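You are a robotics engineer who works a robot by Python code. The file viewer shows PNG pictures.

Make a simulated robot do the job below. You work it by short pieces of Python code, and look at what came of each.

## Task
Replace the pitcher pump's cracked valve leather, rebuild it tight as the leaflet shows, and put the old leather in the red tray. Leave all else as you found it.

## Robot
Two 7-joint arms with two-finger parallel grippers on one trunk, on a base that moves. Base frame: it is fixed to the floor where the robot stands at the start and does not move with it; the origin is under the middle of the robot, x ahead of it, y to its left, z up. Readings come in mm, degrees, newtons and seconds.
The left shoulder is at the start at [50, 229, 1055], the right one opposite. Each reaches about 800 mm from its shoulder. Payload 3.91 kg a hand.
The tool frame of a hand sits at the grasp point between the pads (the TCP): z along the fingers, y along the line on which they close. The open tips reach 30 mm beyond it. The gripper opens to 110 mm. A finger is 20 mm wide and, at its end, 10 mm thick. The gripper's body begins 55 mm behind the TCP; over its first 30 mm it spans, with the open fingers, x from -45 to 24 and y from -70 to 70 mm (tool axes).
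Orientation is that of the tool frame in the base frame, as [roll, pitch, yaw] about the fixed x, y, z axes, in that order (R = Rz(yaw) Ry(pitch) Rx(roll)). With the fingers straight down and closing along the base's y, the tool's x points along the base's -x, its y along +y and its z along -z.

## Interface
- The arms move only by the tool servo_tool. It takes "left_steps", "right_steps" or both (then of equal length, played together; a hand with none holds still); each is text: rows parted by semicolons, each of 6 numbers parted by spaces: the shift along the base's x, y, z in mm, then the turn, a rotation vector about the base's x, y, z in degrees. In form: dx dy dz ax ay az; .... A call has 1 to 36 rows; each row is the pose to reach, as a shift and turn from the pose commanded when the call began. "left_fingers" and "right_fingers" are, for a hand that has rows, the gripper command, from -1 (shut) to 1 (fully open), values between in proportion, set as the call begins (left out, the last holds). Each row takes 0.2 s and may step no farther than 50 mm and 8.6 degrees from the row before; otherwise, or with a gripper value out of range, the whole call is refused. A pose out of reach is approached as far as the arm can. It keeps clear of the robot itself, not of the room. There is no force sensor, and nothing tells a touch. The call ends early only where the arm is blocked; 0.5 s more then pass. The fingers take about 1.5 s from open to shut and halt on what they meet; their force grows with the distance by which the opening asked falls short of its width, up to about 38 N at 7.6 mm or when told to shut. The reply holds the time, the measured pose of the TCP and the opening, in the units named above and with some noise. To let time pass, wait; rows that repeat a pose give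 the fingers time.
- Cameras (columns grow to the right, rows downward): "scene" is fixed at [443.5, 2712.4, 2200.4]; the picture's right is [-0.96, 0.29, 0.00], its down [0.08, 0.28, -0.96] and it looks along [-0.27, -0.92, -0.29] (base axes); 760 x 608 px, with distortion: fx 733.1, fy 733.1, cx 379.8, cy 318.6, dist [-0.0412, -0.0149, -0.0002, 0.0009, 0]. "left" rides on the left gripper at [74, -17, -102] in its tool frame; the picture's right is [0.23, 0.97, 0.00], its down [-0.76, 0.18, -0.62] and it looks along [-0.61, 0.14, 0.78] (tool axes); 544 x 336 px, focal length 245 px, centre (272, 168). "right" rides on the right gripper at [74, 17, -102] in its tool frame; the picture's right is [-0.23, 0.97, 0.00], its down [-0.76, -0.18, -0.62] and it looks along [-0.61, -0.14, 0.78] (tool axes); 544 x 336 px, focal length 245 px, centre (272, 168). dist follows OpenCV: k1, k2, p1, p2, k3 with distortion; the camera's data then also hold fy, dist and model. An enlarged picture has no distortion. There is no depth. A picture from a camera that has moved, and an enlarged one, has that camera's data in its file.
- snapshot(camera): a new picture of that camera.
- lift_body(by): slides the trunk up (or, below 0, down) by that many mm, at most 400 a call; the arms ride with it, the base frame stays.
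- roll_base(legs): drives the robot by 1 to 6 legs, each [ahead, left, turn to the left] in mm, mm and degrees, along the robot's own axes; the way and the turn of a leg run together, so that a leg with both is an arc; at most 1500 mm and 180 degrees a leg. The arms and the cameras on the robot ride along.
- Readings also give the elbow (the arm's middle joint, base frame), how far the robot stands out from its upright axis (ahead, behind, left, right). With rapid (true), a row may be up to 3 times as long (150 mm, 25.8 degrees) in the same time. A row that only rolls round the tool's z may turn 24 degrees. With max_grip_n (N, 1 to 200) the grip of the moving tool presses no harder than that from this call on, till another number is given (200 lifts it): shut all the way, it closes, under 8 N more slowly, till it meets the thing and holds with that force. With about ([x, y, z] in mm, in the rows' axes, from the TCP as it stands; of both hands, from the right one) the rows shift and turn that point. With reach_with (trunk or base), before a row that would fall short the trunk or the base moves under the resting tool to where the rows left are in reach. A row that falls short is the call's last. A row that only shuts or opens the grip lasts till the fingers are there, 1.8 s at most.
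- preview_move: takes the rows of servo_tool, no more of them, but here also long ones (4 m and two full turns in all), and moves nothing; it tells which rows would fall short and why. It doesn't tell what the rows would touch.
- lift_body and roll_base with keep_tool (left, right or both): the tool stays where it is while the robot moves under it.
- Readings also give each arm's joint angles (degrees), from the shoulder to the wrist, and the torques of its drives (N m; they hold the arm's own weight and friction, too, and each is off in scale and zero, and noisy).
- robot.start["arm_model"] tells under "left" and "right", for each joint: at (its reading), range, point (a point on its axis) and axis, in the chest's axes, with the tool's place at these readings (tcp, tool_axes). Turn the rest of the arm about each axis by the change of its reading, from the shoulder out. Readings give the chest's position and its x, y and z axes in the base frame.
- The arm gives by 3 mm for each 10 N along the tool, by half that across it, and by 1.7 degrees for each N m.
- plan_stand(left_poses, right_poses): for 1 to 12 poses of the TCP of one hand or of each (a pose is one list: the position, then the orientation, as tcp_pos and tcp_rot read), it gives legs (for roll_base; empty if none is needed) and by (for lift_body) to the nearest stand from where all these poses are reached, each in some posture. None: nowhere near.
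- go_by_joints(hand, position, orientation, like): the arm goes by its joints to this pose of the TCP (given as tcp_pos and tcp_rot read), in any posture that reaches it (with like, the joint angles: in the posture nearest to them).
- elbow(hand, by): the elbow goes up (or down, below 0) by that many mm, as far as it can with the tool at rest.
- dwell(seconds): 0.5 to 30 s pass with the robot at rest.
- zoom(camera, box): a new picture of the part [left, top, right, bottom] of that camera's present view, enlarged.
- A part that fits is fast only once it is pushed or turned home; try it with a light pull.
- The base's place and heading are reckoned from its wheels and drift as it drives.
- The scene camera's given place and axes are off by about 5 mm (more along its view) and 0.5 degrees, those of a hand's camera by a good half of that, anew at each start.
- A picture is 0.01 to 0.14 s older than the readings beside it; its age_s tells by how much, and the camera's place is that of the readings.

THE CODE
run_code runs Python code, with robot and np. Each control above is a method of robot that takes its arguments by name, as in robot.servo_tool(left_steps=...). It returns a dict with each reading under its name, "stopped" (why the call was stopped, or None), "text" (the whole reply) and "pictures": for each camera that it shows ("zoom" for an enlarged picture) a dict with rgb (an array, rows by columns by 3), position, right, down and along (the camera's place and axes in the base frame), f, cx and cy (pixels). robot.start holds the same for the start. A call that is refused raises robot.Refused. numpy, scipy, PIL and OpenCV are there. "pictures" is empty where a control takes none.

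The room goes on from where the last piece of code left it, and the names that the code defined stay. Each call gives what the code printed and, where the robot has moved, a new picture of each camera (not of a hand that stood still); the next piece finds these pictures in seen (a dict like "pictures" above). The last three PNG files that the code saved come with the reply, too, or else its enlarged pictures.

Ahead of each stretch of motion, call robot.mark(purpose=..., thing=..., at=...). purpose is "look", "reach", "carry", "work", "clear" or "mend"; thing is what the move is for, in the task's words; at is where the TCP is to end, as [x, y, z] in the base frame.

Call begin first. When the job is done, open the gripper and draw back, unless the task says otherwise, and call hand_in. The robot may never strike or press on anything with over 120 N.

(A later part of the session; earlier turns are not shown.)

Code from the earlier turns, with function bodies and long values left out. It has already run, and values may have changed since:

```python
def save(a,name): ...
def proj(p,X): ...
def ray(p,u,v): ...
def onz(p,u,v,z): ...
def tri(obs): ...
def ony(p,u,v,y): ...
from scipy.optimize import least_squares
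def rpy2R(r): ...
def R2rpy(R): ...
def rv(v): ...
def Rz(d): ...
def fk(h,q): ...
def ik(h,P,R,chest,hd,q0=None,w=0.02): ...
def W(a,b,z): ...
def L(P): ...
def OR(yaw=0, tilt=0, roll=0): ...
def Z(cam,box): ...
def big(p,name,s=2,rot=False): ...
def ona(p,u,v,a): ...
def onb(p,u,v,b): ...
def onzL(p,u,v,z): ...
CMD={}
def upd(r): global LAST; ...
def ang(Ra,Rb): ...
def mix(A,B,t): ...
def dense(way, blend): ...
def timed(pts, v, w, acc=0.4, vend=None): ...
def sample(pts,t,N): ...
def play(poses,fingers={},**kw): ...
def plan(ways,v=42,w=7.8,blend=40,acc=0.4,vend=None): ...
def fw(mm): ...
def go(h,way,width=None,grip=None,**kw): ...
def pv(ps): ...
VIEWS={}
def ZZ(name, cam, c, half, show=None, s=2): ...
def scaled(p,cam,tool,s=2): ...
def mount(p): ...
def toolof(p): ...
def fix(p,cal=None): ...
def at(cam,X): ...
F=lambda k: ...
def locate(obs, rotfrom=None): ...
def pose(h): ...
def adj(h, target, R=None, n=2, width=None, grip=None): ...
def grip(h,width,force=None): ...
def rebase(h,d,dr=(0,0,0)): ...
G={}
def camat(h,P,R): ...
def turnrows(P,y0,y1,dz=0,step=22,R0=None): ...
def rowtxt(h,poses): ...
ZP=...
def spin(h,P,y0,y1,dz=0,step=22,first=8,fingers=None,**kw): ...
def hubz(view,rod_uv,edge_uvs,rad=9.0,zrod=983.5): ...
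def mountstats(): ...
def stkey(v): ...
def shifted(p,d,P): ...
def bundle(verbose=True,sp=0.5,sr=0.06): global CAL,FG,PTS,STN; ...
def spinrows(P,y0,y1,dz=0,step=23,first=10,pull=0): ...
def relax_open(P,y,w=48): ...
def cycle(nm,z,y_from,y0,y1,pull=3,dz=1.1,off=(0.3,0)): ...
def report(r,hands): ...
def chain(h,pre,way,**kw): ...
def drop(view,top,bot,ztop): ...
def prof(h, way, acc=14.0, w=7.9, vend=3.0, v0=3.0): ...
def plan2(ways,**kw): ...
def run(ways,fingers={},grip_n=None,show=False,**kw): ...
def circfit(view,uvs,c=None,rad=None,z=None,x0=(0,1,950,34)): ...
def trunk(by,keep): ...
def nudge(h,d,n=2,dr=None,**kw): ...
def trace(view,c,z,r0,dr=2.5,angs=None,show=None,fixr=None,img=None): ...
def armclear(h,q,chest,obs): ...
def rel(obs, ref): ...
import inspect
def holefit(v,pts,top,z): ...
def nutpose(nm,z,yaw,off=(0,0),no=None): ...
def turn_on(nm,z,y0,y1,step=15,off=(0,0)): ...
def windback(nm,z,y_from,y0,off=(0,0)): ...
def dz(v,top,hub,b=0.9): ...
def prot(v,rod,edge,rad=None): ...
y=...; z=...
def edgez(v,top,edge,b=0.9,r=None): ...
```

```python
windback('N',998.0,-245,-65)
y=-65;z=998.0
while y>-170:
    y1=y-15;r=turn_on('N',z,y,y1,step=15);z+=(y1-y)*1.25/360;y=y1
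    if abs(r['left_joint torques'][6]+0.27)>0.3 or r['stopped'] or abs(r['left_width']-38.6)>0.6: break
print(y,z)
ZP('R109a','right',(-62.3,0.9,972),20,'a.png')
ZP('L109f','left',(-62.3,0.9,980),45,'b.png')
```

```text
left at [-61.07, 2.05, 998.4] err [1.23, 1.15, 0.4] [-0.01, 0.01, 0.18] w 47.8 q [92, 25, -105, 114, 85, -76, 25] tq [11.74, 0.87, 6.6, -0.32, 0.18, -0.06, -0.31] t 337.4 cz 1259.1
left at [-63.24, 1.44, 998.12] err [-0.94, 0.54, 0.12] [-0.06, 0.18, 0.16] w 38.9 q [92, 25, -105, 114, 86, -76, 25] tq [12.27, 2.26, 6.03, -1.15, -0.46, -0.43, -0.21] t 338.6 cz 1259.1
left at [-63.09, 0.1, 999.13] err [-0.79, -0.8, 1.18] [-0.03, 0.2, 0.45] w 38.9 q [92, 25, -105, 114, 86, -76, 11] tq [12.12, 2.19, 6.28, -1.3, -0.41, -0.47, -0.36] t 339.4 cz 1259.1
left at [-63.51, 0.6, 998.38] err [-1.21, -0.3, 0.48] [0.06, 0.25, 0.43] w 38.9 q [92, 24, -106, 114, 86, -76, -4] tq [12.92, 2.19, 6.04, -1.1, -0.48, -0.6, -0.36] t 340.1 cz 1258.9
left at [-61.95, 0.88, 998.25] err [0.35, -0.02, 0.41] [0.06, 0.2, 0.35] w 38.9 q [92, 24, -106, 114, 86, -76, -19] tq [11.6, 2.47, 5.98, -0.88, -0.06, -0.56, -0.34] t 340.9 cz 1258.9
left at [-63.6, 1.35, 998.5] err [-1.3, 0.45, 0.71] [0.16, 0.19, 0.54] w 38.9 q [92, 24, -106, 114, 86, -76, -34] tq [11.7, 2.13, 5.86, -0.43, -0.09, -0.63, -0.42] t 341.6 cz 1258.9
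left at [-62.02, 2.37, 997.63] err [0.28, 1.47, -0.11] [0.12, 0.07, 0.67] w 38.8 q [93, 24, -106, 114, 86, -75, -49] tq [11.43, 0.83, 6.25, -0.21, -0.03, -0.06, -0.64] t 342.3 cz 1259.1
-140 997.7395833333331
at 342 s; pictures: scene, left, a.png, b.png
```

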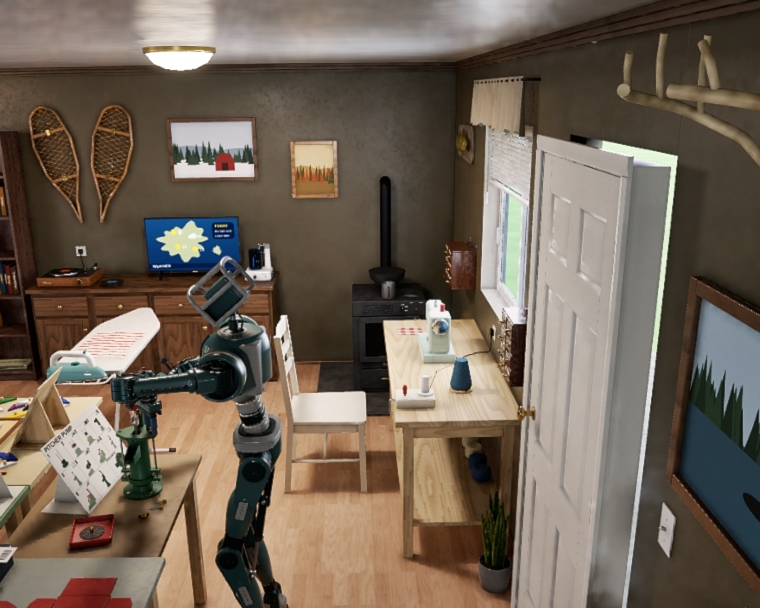

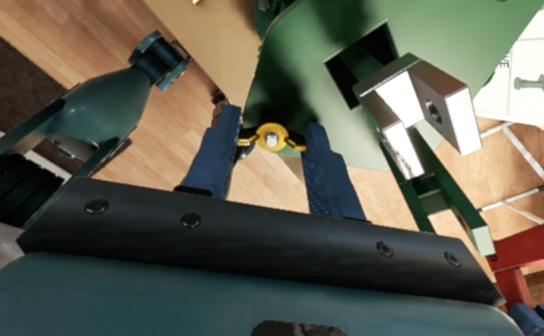

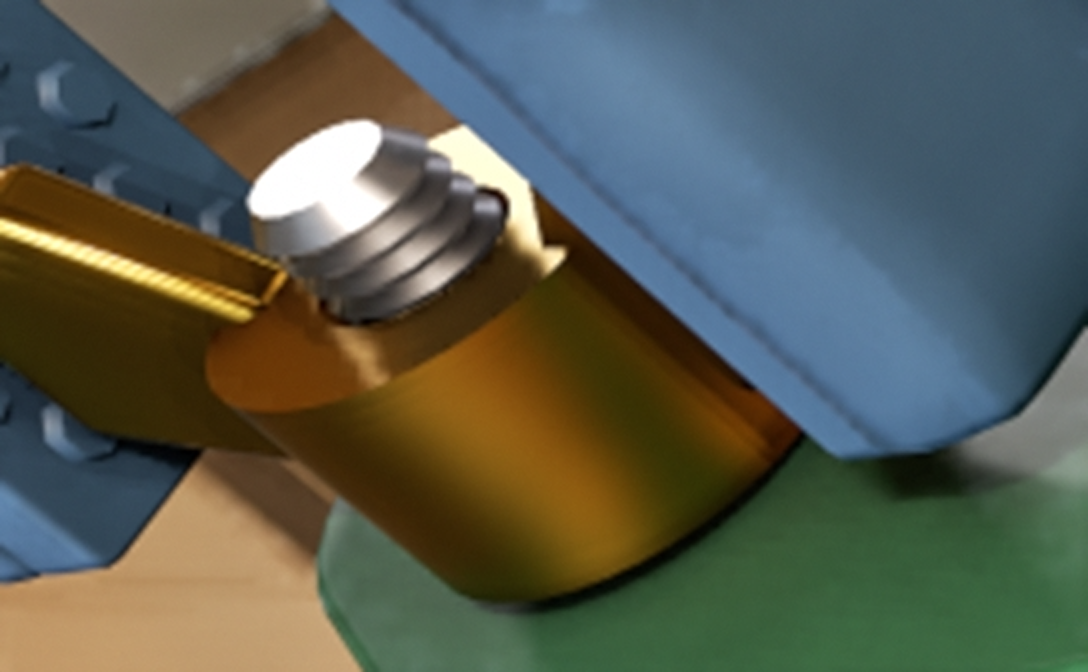

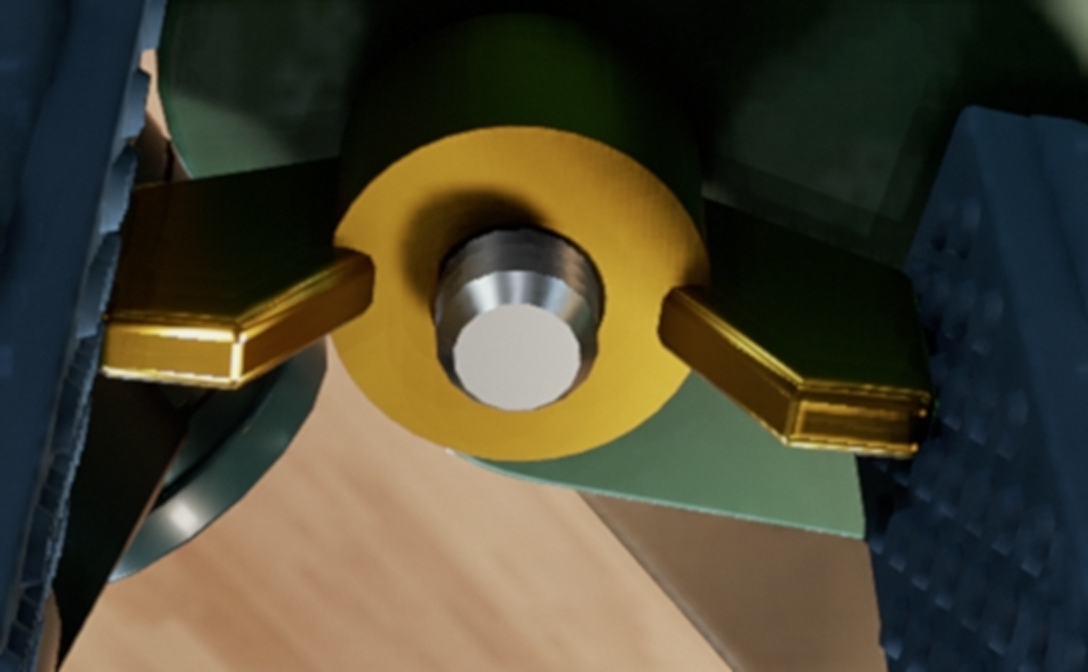

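```python
def wingyaw(v,ul,ur,z):
    p=F(v);a=onzL(p,*ul,z);b=onzL(p,*ur,z);d=b-a
    return round(np.degrees(np.arctan2(-d[0],d[1])),1),round(np.linalg.norm(d),1)
print(wingyaw('L109f',(238,366),(792,424),985))
r=turn_on('N',z,y,y-7,step=7);y-=7
ZP('L110f','left',(-62.3,0.9,980),45,'b.png')
```

```text
(np.float64(-133.0), np.float64(26.0))
left at [-61.83, 1.23, 999.66] err [0.47, 0.33, 1.95] [0.05, 0.01, 0.16] w 38.3 q [93, 24, -106, 114, 86, -75, -56] tq [11.27, 1.02, 6.24, -0.54, -0.03, -0.06, -0.48] t 342.9 cz 1259.1
at 343 s; pictures: scene, left, b.png
```

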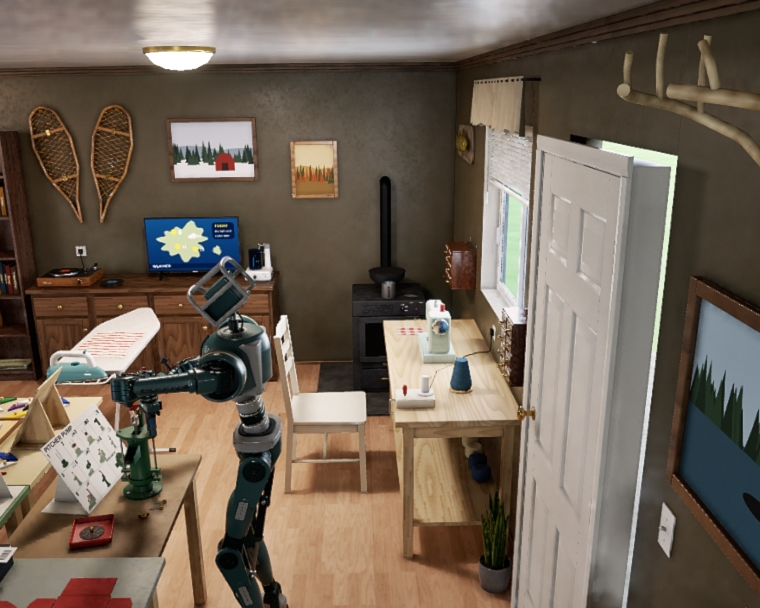

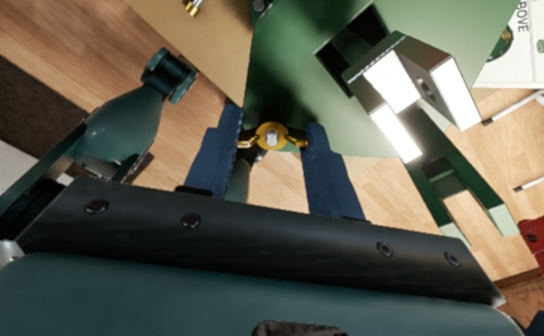

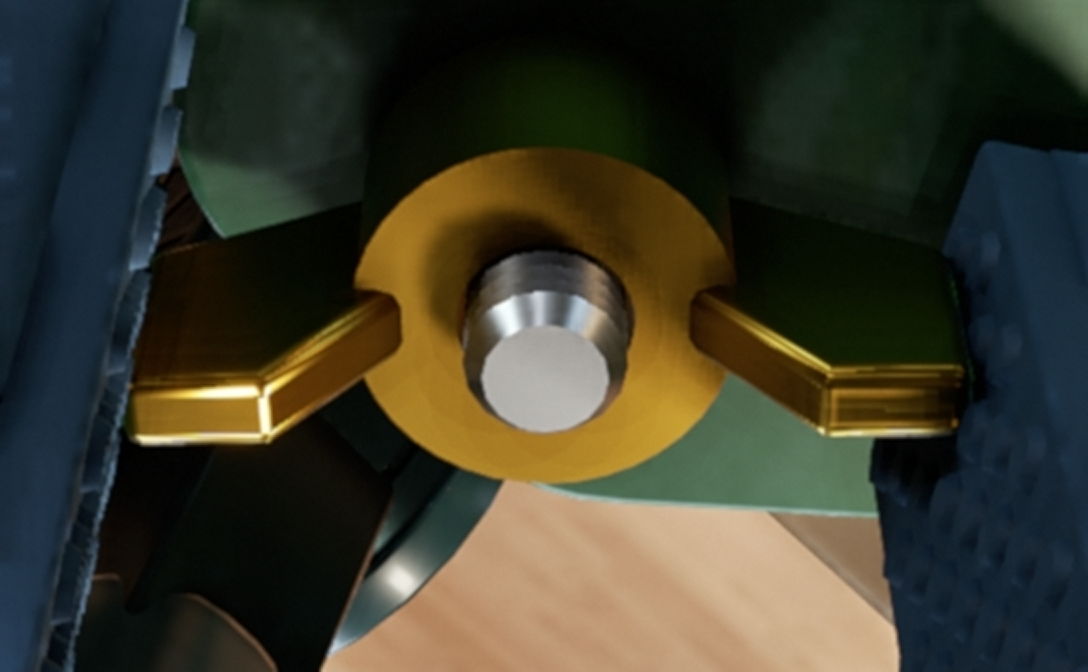

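```python
print(wingyaw('L110f',(265,417),(826,410),985))
for v,u1,u2,h in (('L87f',(1040,90),(1014,204),(1016,144)),('L91f',(1084,100),(1054,218),(1057,158))):
    p=F(v);print(wingyaw(v,u1,u2,740),onzL(p,*h,732.4))
save(VIEWS['L33f']['rgb'],'a.png')
for yw in (-112,-68,68,112):
    P=W(-61.6,200,753.3)
    print(yw, ik('left',P,OR(yw,0)) if False else '')
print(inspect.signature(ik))
```

```text
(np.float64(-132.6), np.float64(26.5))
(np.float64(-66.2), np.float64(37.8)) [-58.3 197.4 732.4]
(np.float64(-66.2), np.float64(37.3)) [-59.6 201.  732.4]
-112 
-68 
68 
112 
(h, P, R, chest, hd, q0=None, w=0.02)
at 343 s; pictures: a.png
```

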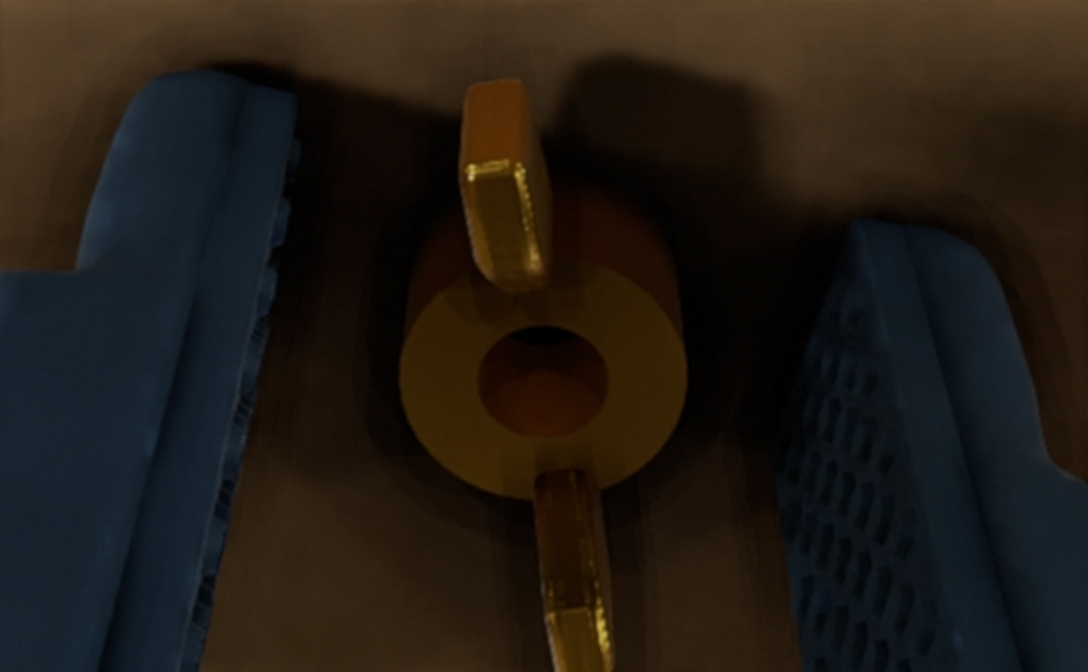

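```python
robot.mark(purpose='clear',thing='wing nut',at=W(-64,10,1035).round(0).tolist())
r=play({'left':[CMD['left']]*2},{'left':fw(50)})
robot.mark(purpose='reach',thing='wing nut',at=W(-61.6,200,753.3).round(0).tolist())
r=run({'left':[(W(-62.5,1,1045),OR(-147,0),22,15),(W(-75,120,1035),OR(-100,0),42,60),(W(-61.3,200,900),OR(-66.5,0),45,60),(W(-61.3,200,790),OR(-66.5,0),30,0)]},acc=10,v0=8,vend=5,show=True)
if r:
    ZP('L111f','left',(-61.6,200,730),60,'a.png')
    ZP('R111a','right',(-62.3,0.9,976),24,'b.png')
```

```text
left at [-61.64, 1.11, 999.48] err [0.66, 0.21, 1.77] [0.05, 0.04, 0.15] w 50.2 q [93, 24, -106, 114, 86, -75, -56] tq [11.74, 1.14, 6.35, -0.3, 0.05, -0.04, -0.23] t 343.6 cz 1259.1
left [[-62, 1, 1010], [-62, 1, 1029], [-63, 6, 1042], [-64, 19, 1043], [-66, 38, 1042], [-68, 58, 1040], [-70, 77, 1038], [-72, 96, 1032], [-72, 115, 1022], [-72, 134, 1006], [-70, 152, 981], [-66, 170, 951], [-63, 187, 914], [-62, 198, 874], [-61, 200, 842], [-61, 200, 815], [-61, 200, 798], [-61, 200, 790]]
left at [-61.01, 201.63, 790.29] err [0.29, 1.63, 0.29] [-0.18, 0.12, 0.12] w 50.2 q [70, 49, -119, 102, 63, -51, -1] tq [9.64, 3.36, 4.81, 1.34, -0.03, 0.01, -0.2] t 347.6 cz 1258.2
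at 348 s; pictures: scene, left, a.png, b.png
```

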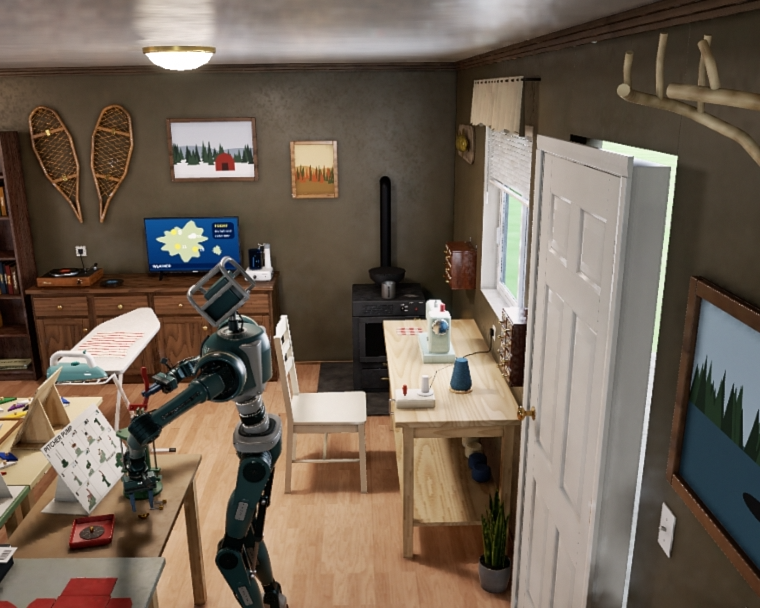

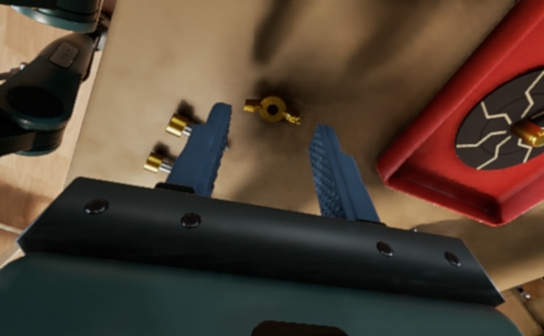

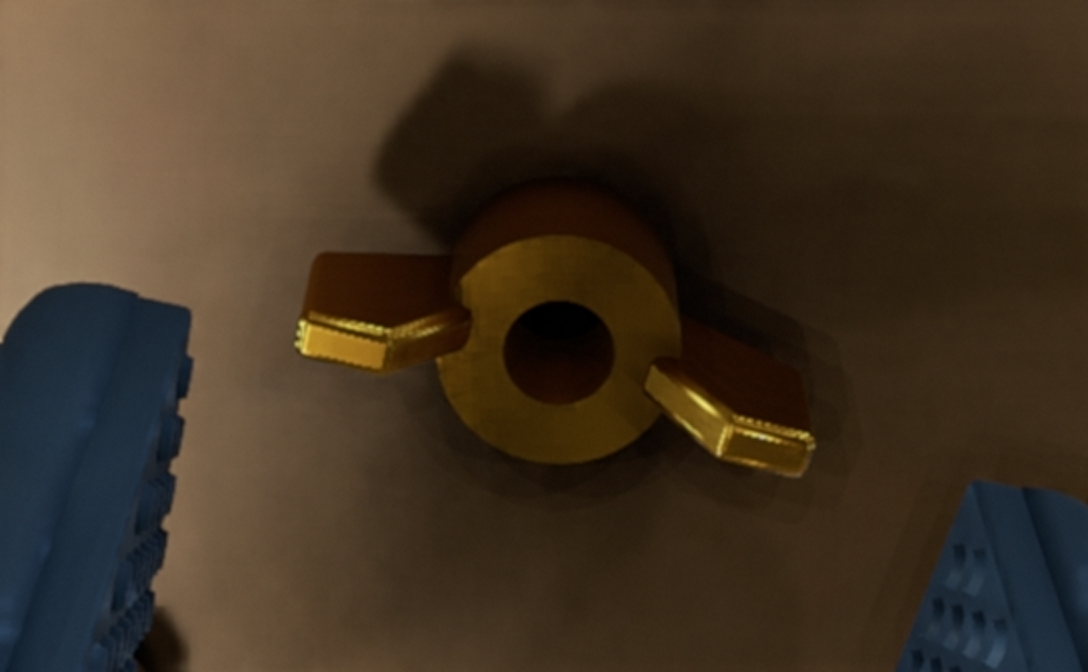

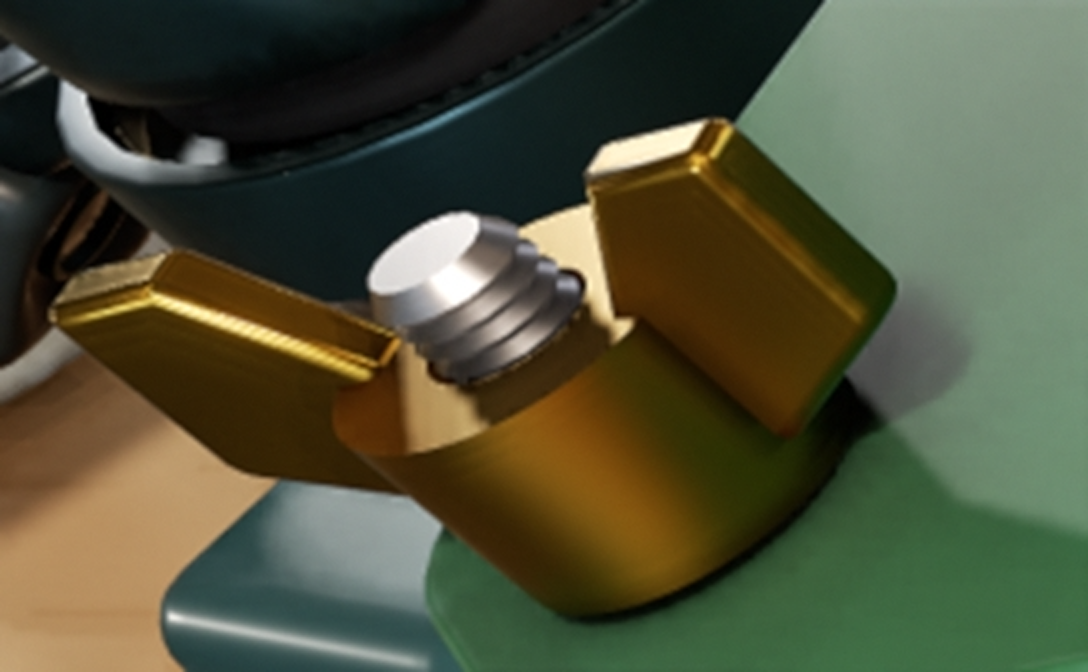

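```python
c,_,_=circfit('L111f',[(559,300),(614,352),(559,404),(504,352),(598,315),(520,389)],z=732.4)
yw=wingyaw('L111f',(299,336),(811,456),740);print(yw)
r=run({'left':[(W(c[0]+0.1,c[1]-0.8,753.3),OR(yw[0],0),14,0)]},acc=6,v0=5,vend=3)
r=grip('left',0)
G['nutF2']=pose('left')
ZP('L112f','left',(c[0],c[1],732),50,'a.png')
```

```text
L111f c [-60.44, 200.65] z 732.4 r 4.31 res [0.03, -0.05, 0.03, -0.05, 0.02, 0.01]
(np.float64(-67.3), np.float64(39.5))
left at [-60.47, 199.09, 753.74] err [-0.13, -0.76, 0.44] [-0.11, -0.16, -0.11] w 50.2 q [66, 46, -119, 95, 61, -47, -2] tq [9.6, 3.33, 4.5, 0.76, -0.03, -0.01, -0.27] t 348.9 cz 1258.2
left at [-60.29, 199.04, 753.62] err [0.05, -0.8, 0.32] [-0.1, -0.14, -0.12] w 38.8 q [66, 46, -119, 95, 62, -47, -2] tq [9.79, 3.11, 4.65, 0.7, 0.12, -0.04, -0.31] t 349.4 cz 1258.2
at 349 s; pictures: scene, left, a.png
```

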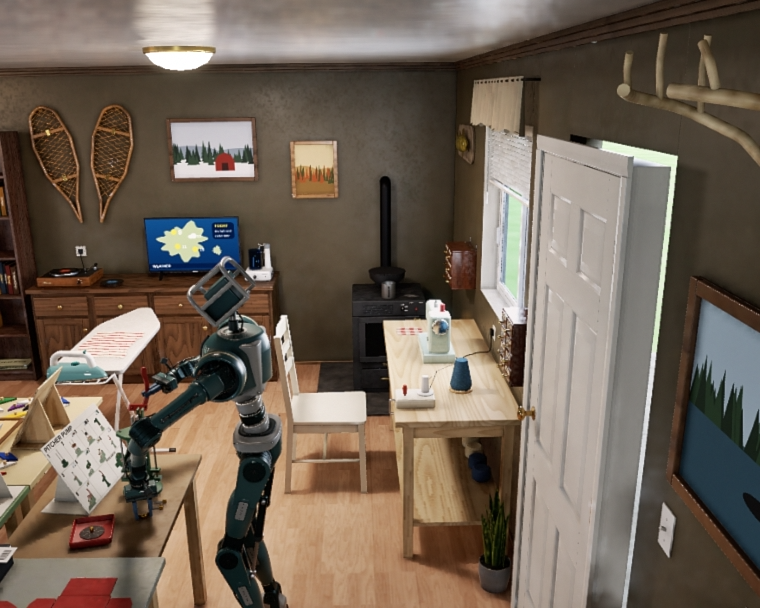

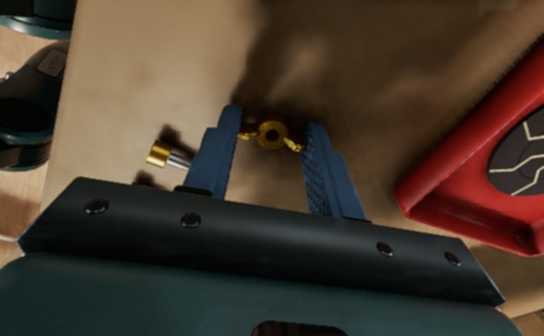

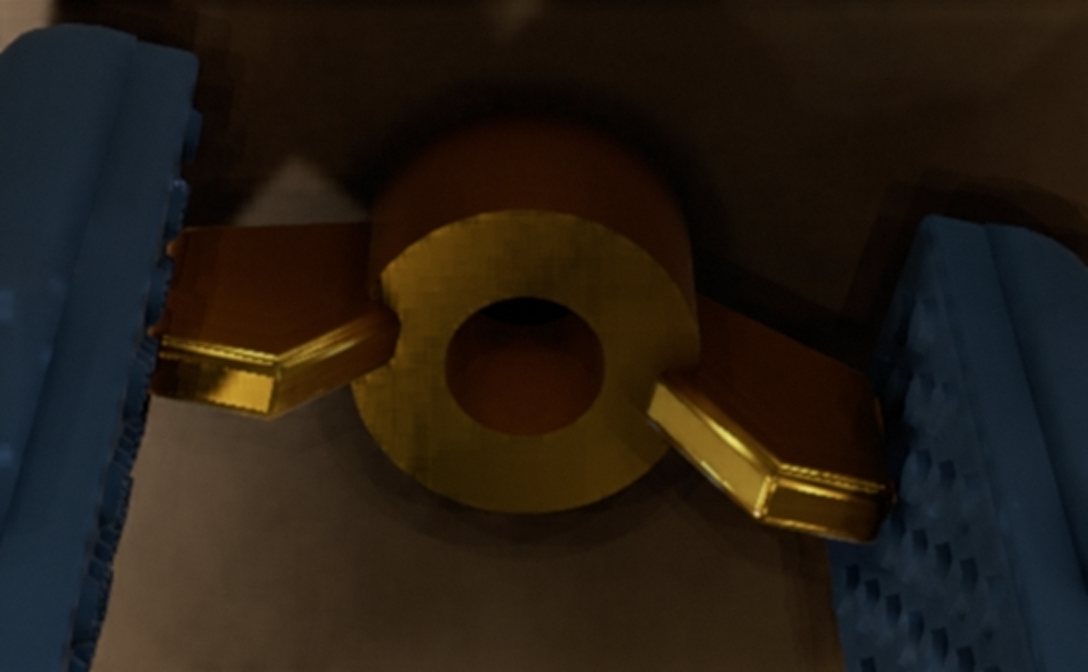

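```python
c,_,_=circfit('L112f',[(525,297),(605,366),(525,436),(445,366),(582,318),(468,415)],z=732.4)
P,R=toolof(VIEWS['L112f'])
NO=R.T@(W(c[0],c[1],732.4)-P);print('nut top in tool',NO)
robot.mark(purpose='carry',thing='wing nut',at=W(61.6,1.2,1004).round(0).tolist())
Pn,Rn=nutpose('F',1020,98,off=(-0.3,0))
r=run({'left':[(W(-60.3,199.5,860),OR(-67,0),35,50),(W(-25,165,1040),OR(-5,0),42,50),(W(45,70,1065),OR(60,0),42,40),(Pn+[0,0,38],Rn,35,18),(Pn,Rn,12,0)]},acc=8,v0=6,vend=3,show=True)
if r:
    ZP('L113f','left',(61.6,1.2,990),45,'a.png')
    ZP('R113a','right',(61.6,1.2,988),24,'b.png')
```

```text
L112f c [-60.32, 198.88] z 732.4 r 4.32 res [0.02, -0.02, 0.02, -0.02, -0.01, -0.01]
nut top in tool [-0.1 -0.1 21.2]
left [[-60, 200, 762], [-60, 200, 778], [-60, 200, 802], [-60, 199, 834], [-57, 196, 870], [-53, 192, 899], [-48, 188, 921], [-44, 183, 944], [-39, 179, 966], [-35, 175, 988], [-30, 170, 1008], [-24, 163, 1023], [-18, 154, 1034], [-10, 145, 1042], [-3, 134, 1047], [6, 123, 1051], [14, 112, 1054], [22, 101, 1057], [30, 89, 1059], [37, 77, 1061], [43, 65, 1062], [48, 52, 1063], [52, 38, 1062], [56, 25, 1060], [59, 12, 1058], [61, 3, 1051], [61, 1, 1038], [61, 1, 1026], [61, 1, 1020]]
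left at [61.59, 0.92, 1020.49] err [0.41, -0.19, 0.49] [0.17, -0.02, -0.14] w 38.8 q [92, 19, -102, 87, 92, -79, 165] tq [14.18, 1.52, 6.92, -1.41, -0.02, 0.06, -0.28] t 355.6 cz 1258.9
at 356 s; pictures: scene, left, a.png, b.png
```

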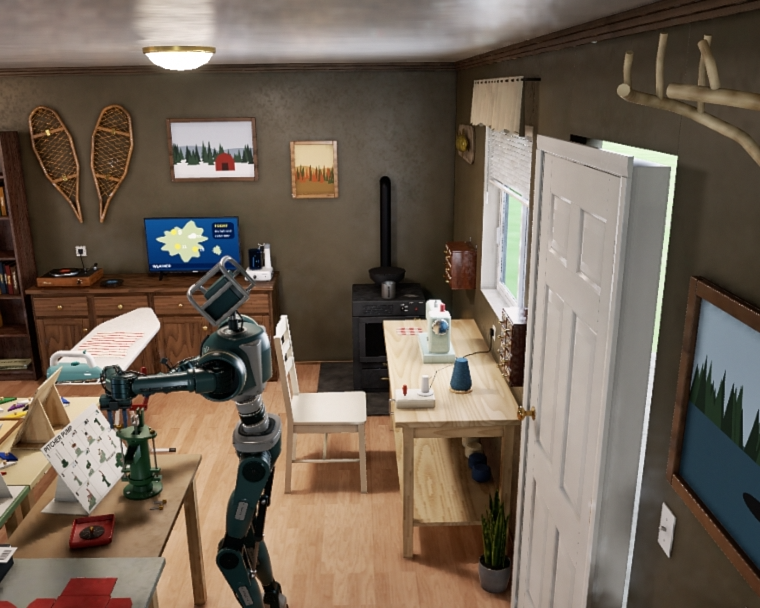

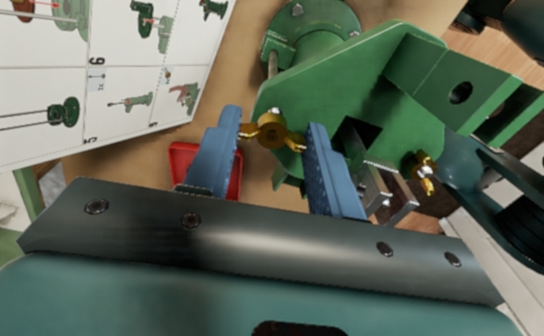

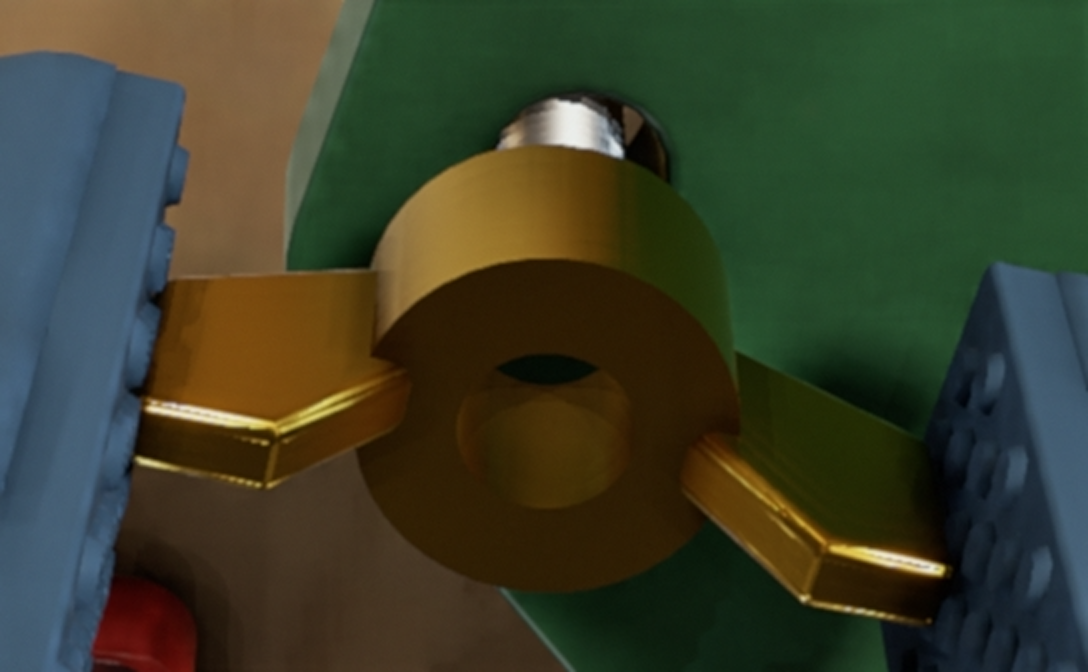

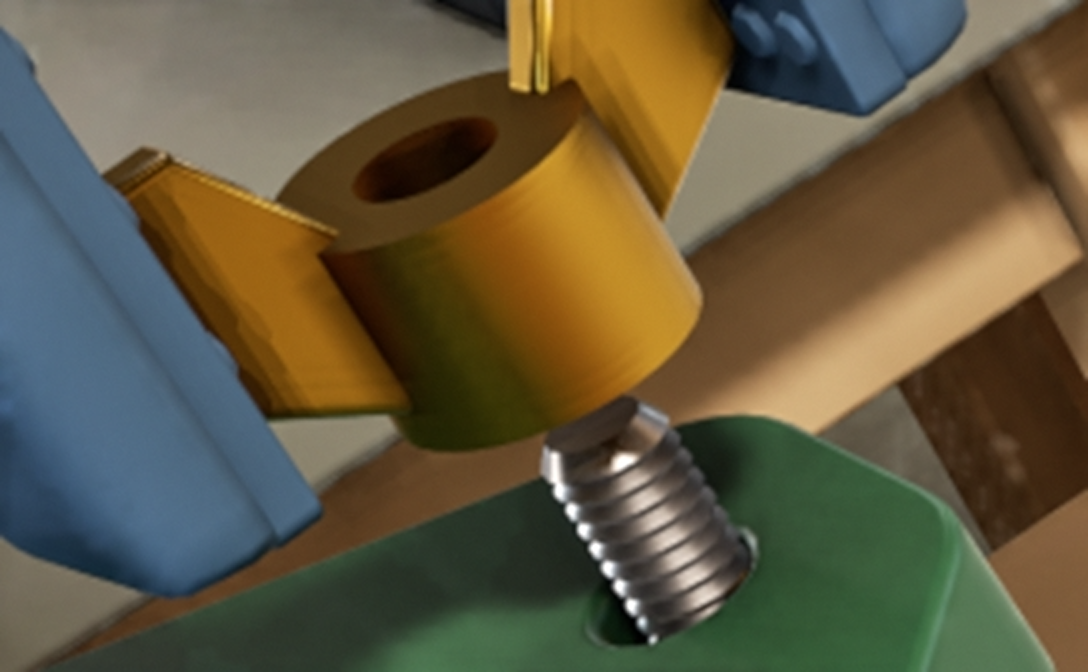

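```python
p=F('R113a');print(onb(p,425,160,1.2),onb(p,592,424,1.2),onb(p,672,587,1.2))
ZZ('S113','scene',(138,436),28,'a.png',1)
ZP('R113b','right',(0,-10,965),110,'b.png')
ZZ('L113l','left',(95,80),100,'c.png')
```

```text
[ 61.    1.2 999.1] [ 61.1   1.2 982.9] [ 60.    1.2 972.9]
at 356 s; pictures: a.png, b.png, c.png
```

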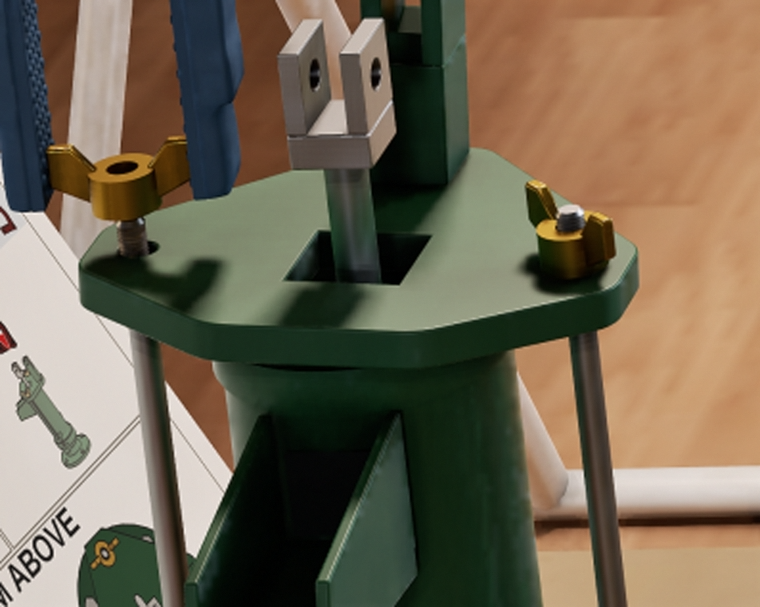

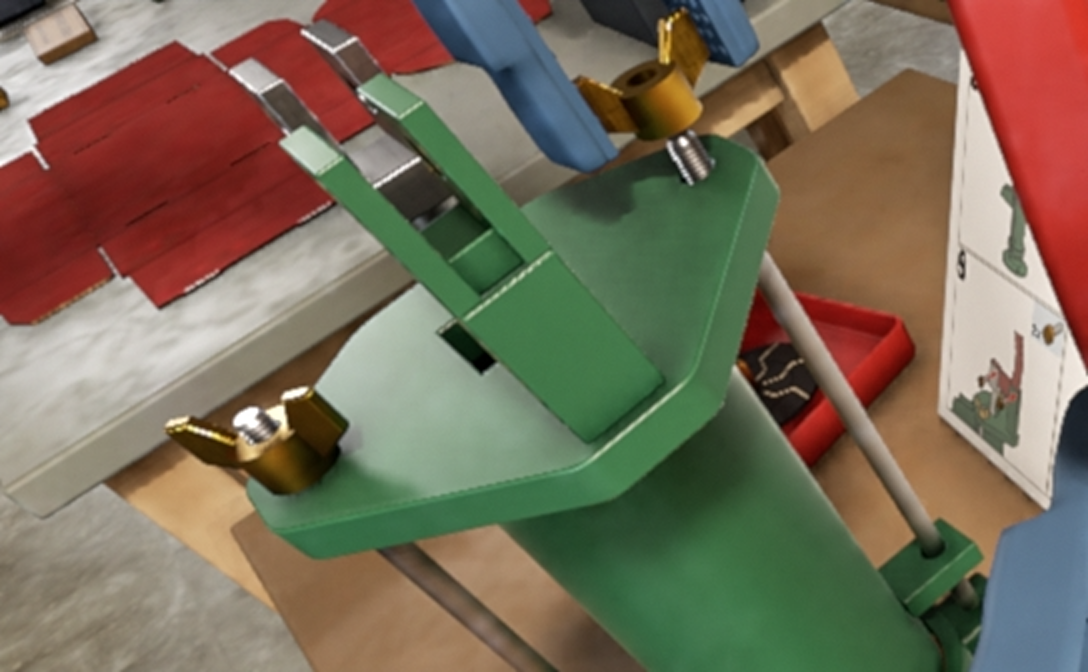

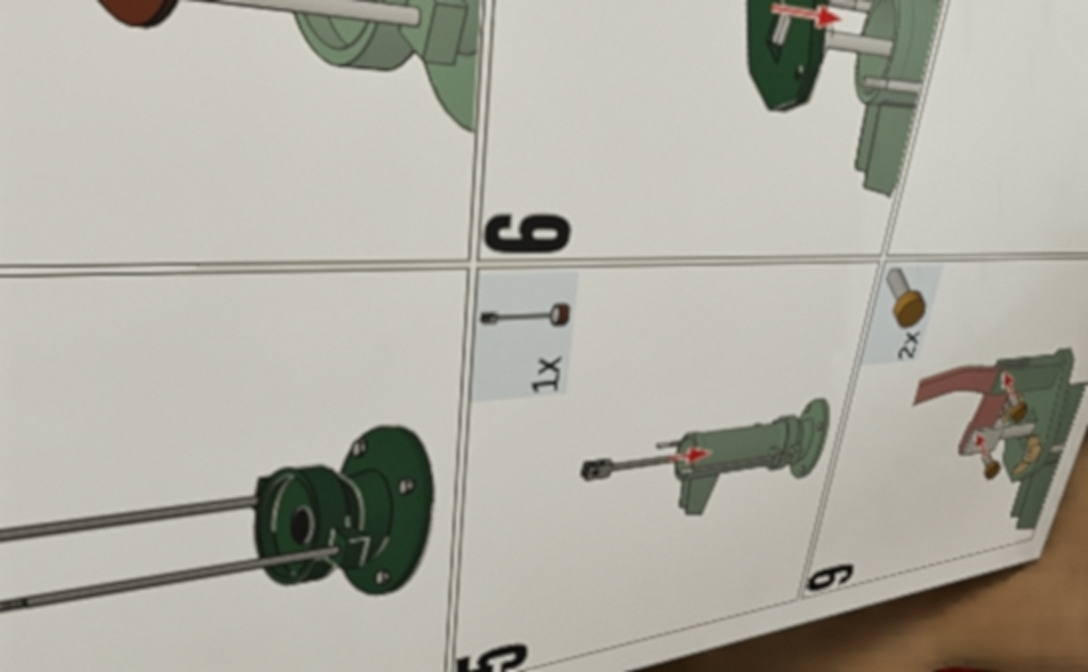

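```python
Pn,Rn=nutpose('F',1020,98,off=(-0.1,0.1))
r=play({'left':[(Pn+[0,0,z-1020],Rn) for z in (1018,1016,1013.5,1010,1007)]})
ZP('L114f','left',(61.6,1.2,984),45,'a.png')
ZP('R114a','right',(61.6,1.2,980),24,'b.png')
```

```text
left at [62.38, 0.49, 1007.4] err [0.99, -0.72, 0.4] [-0.07, -0.04, -0.1] w 38.8 q [91, 19, -102, 86, 92, -78, 165] tq [14.14, 2.17, 6.04, -1.7, -0.31, -0.35, -0.26] t 356.9 cz 1258.9
at 357 s; pictures: scene, left, a.png, b.png
```

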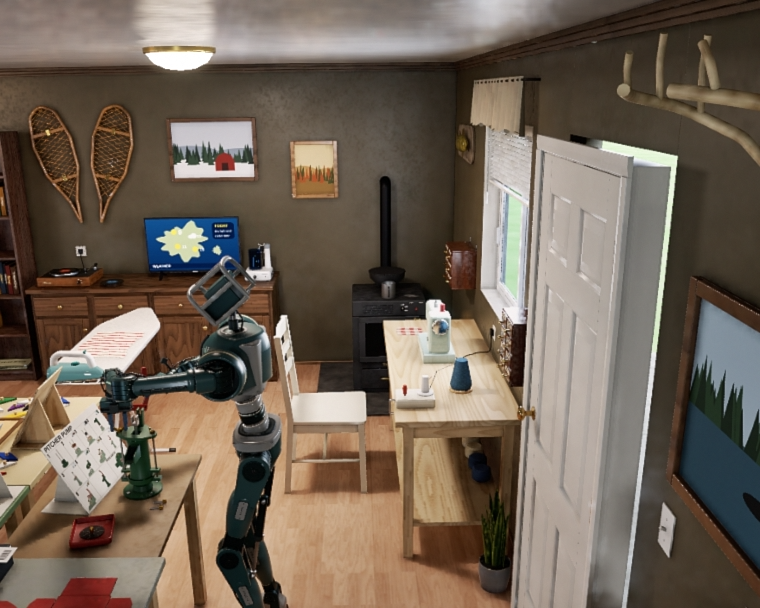

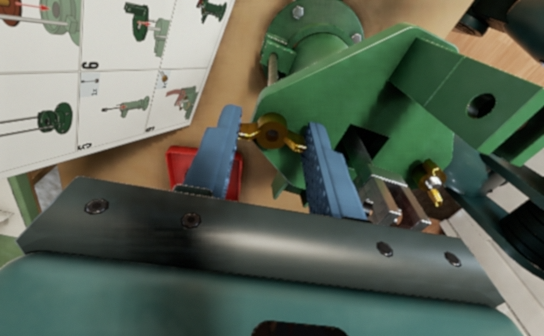

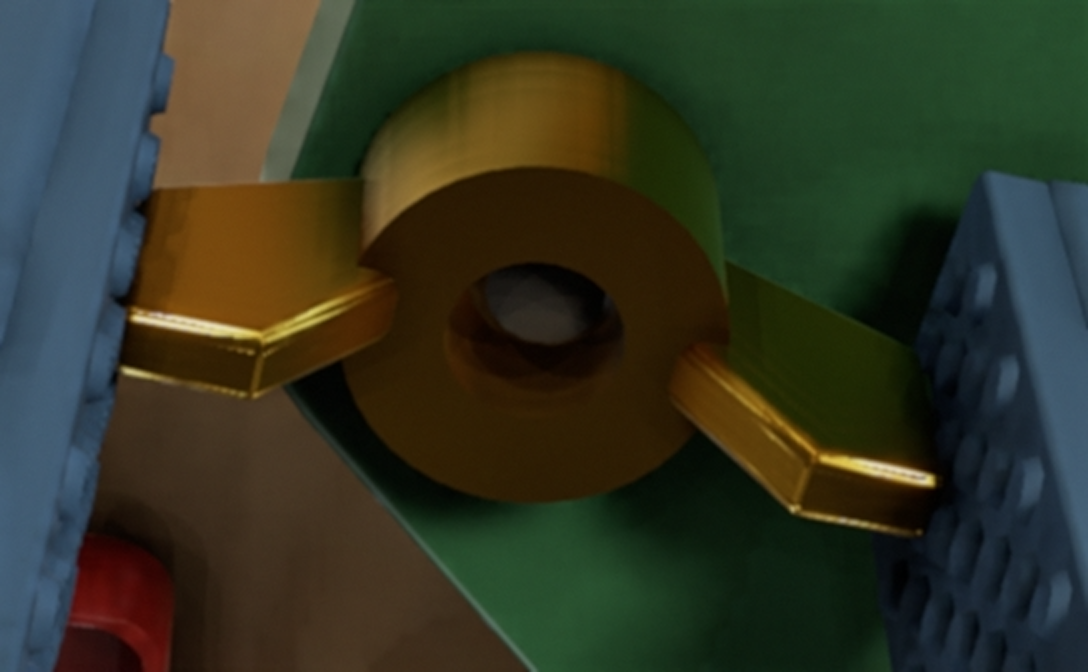

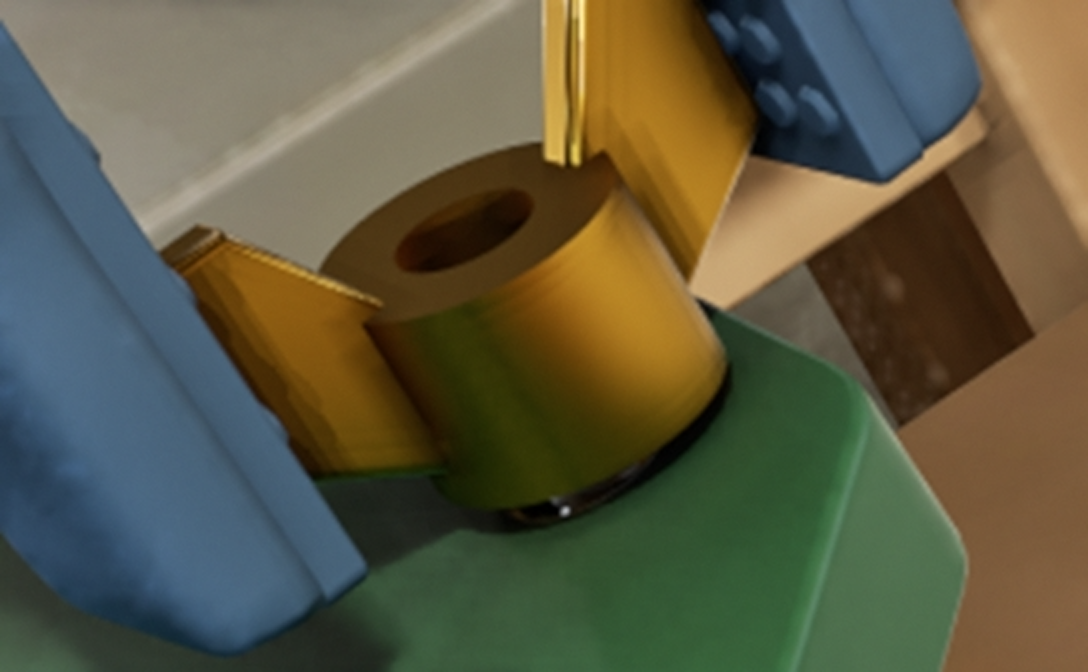

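```python
r=play({'left':[(Pn+[0,0,1005.3-1020],Rn)]})
robot.mark(purpose='clear',thing='wing nut',at=W(61.6,1.2,1080).round(0).tolist())
r=play({'left':[CMD['left']]*2},{'left':fw(50)})
robot.mark(purpose='mend',thing='wing nut',at=W(-62.3,0.9,998).round(0).tolist())
r=run({'left':[(W(61.6,1.2,1082),OR(50,0),25,20),(W(0,1,1086),OR(-20,0),35,20),(W(-62.3,0.9,1082),OR(-90,0),35,20),(W(-62.3,0.9,1020),OR(-132.6,0),25,5),(W(-62.3,0.9,998),OR(-132.6,0),14,0)]},acc=10,v0=8,vend=4,show=True)
if r:
    ZP('L115f','left',(-62.3,0.9,980),45,'a.png')
    ZP('R115a','right',(61.6,1.2,980),24,'b.png')
```

```text
left at [62.82, 1.33, 1007.07] err [1.43, 0.12, 1.77] [-0.02, -0.03, -0.12] w 38.8 q [91, 19, -102, 86, 91, -78, 165] tq [13.27, 2.85, 5.59, -1.27, -0.43, -0.32, -0.2] t 357.4 cz 1258.9
left at [61.21, 2.86, 1006.74] err [-0.17, 1.66, 1.44] [0.02, 0.03, -0.15] w 49.7 q [91, 19, -102, 87, 91, -78, 165] tq [14.66, 0.85, 6.83, -0.77, 0.07, -0.02, -0.21] t 358.1 cz 1258.9
left [[61, 1, 1011], [61, 1, 1022], [61, 1, 1034], [62, 1, 1046], [62, 1, 1059], [61, 1, 1070], [58, 1, 1076], [53, 1, 1080], [47, 1, 1083], [41, 1, 1083], [34, 1, 1084], [27, 1, 1084], [20, 1, 1085], [13, 1, 1085], [7, 1, 1085], [0, 1, 1085], [-7, 1, 1085], [-14, 1, 1085], [-21, 1, 1085], [-28, 1, 1084], [-34, 1, 1084], [-41, 1, 1083], [-48, 1, 1082], [-54, 1, 1080], [-58, 1, 1076], [-61, 1, 1070], [-62, 1, 1060], [-62, 1, 1049], [-62, 1, 1038], [-62, 1, 1027], [-62, 1, 1019], [-62, 1, 1006], [-62, 1, 998]]
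left at [-61.45, 1.08, 998.9] err [0.85, 0.18, 0.9] [0.02, 0.18, -0.1] w 49.7 q [87, 26, -101, 114, 83, -80, -43] tq [11.29, 1.11, 5.84, -0.24, -0.04, -0.04, -0.17] t 365.3 cz 1261.1
at 365 s; pictures: scene, left, a.png, b.png
```

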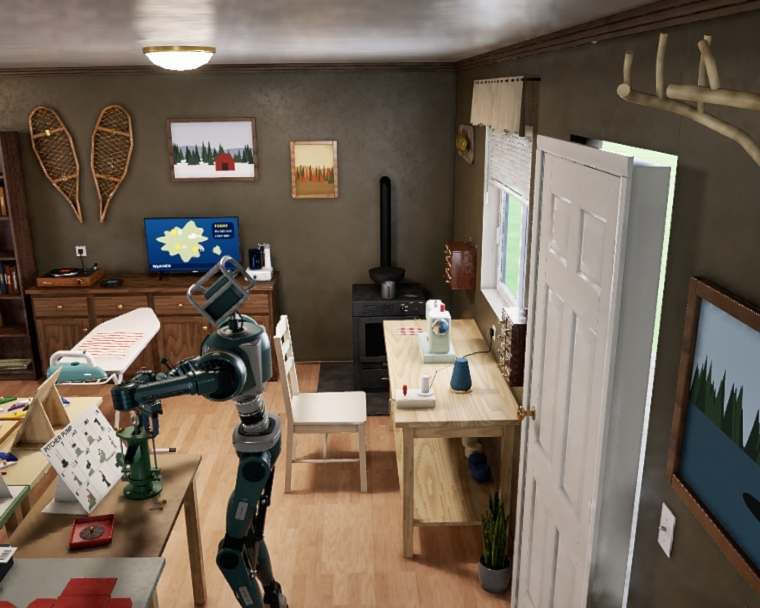

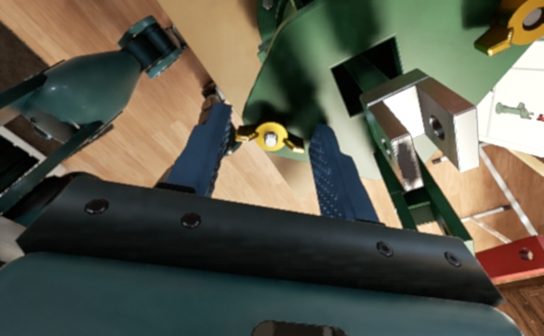

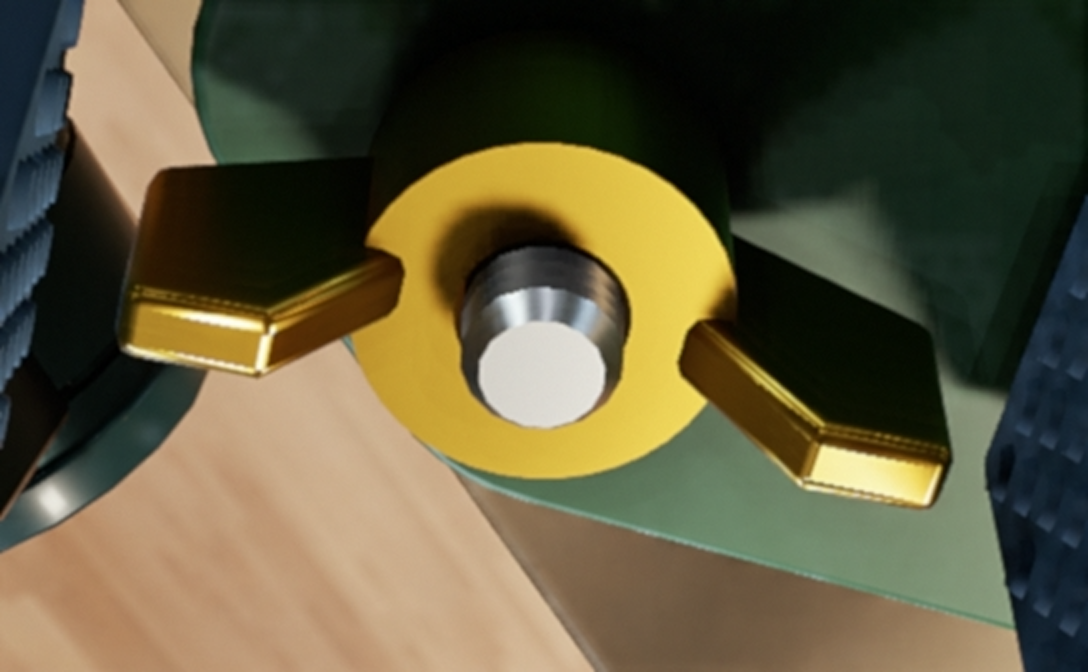

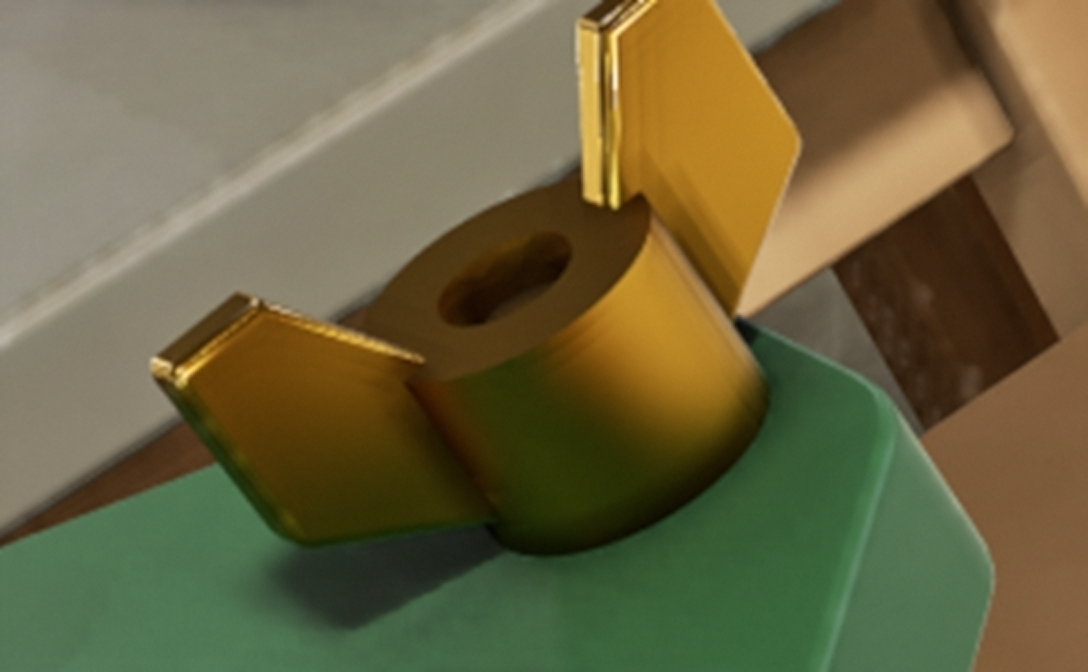

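```python
r=grip('left',0)
P=W(-62.3,0.9,998)
r=play({'left':spinrows(P,-132.6,45,dz=0.6,step=20,first=6)})
ZP('L116f','left',(-62.3,0.9,980),45,'a.png')
ZP('R116a','right',(61.6,1.2,975),24,'b.png')
ZZ('S116','scene',(138,436),28,'c.png',1)
```

```text
left at [-62.8, 0.54, 998.65] err [-0.5, -0.36, 0.65] [0.08, 0.06, -0.07] w 38.7 q [87, 25, -101, 114, 83, -80, -43] tq [11.85, 1.83, 6.85, -0.1, -0.04, 0.09, -0.3] t 366.2 cz 1261.1
left at [-62.99, 0.6, 999.86] err [-0.69, -0.3, 1.26] [-0.18, -0.09, 0.03] w 38.7 q [80, 26, -93, 115, 79, -87, 134] tq [12.57, 3.54, 6.34, -0.4, -0.27, -0.81, -0.15] t 368.7 cz 1258.6
at 369 s; pictures: scene, left, a.png, b.png, c.png
```

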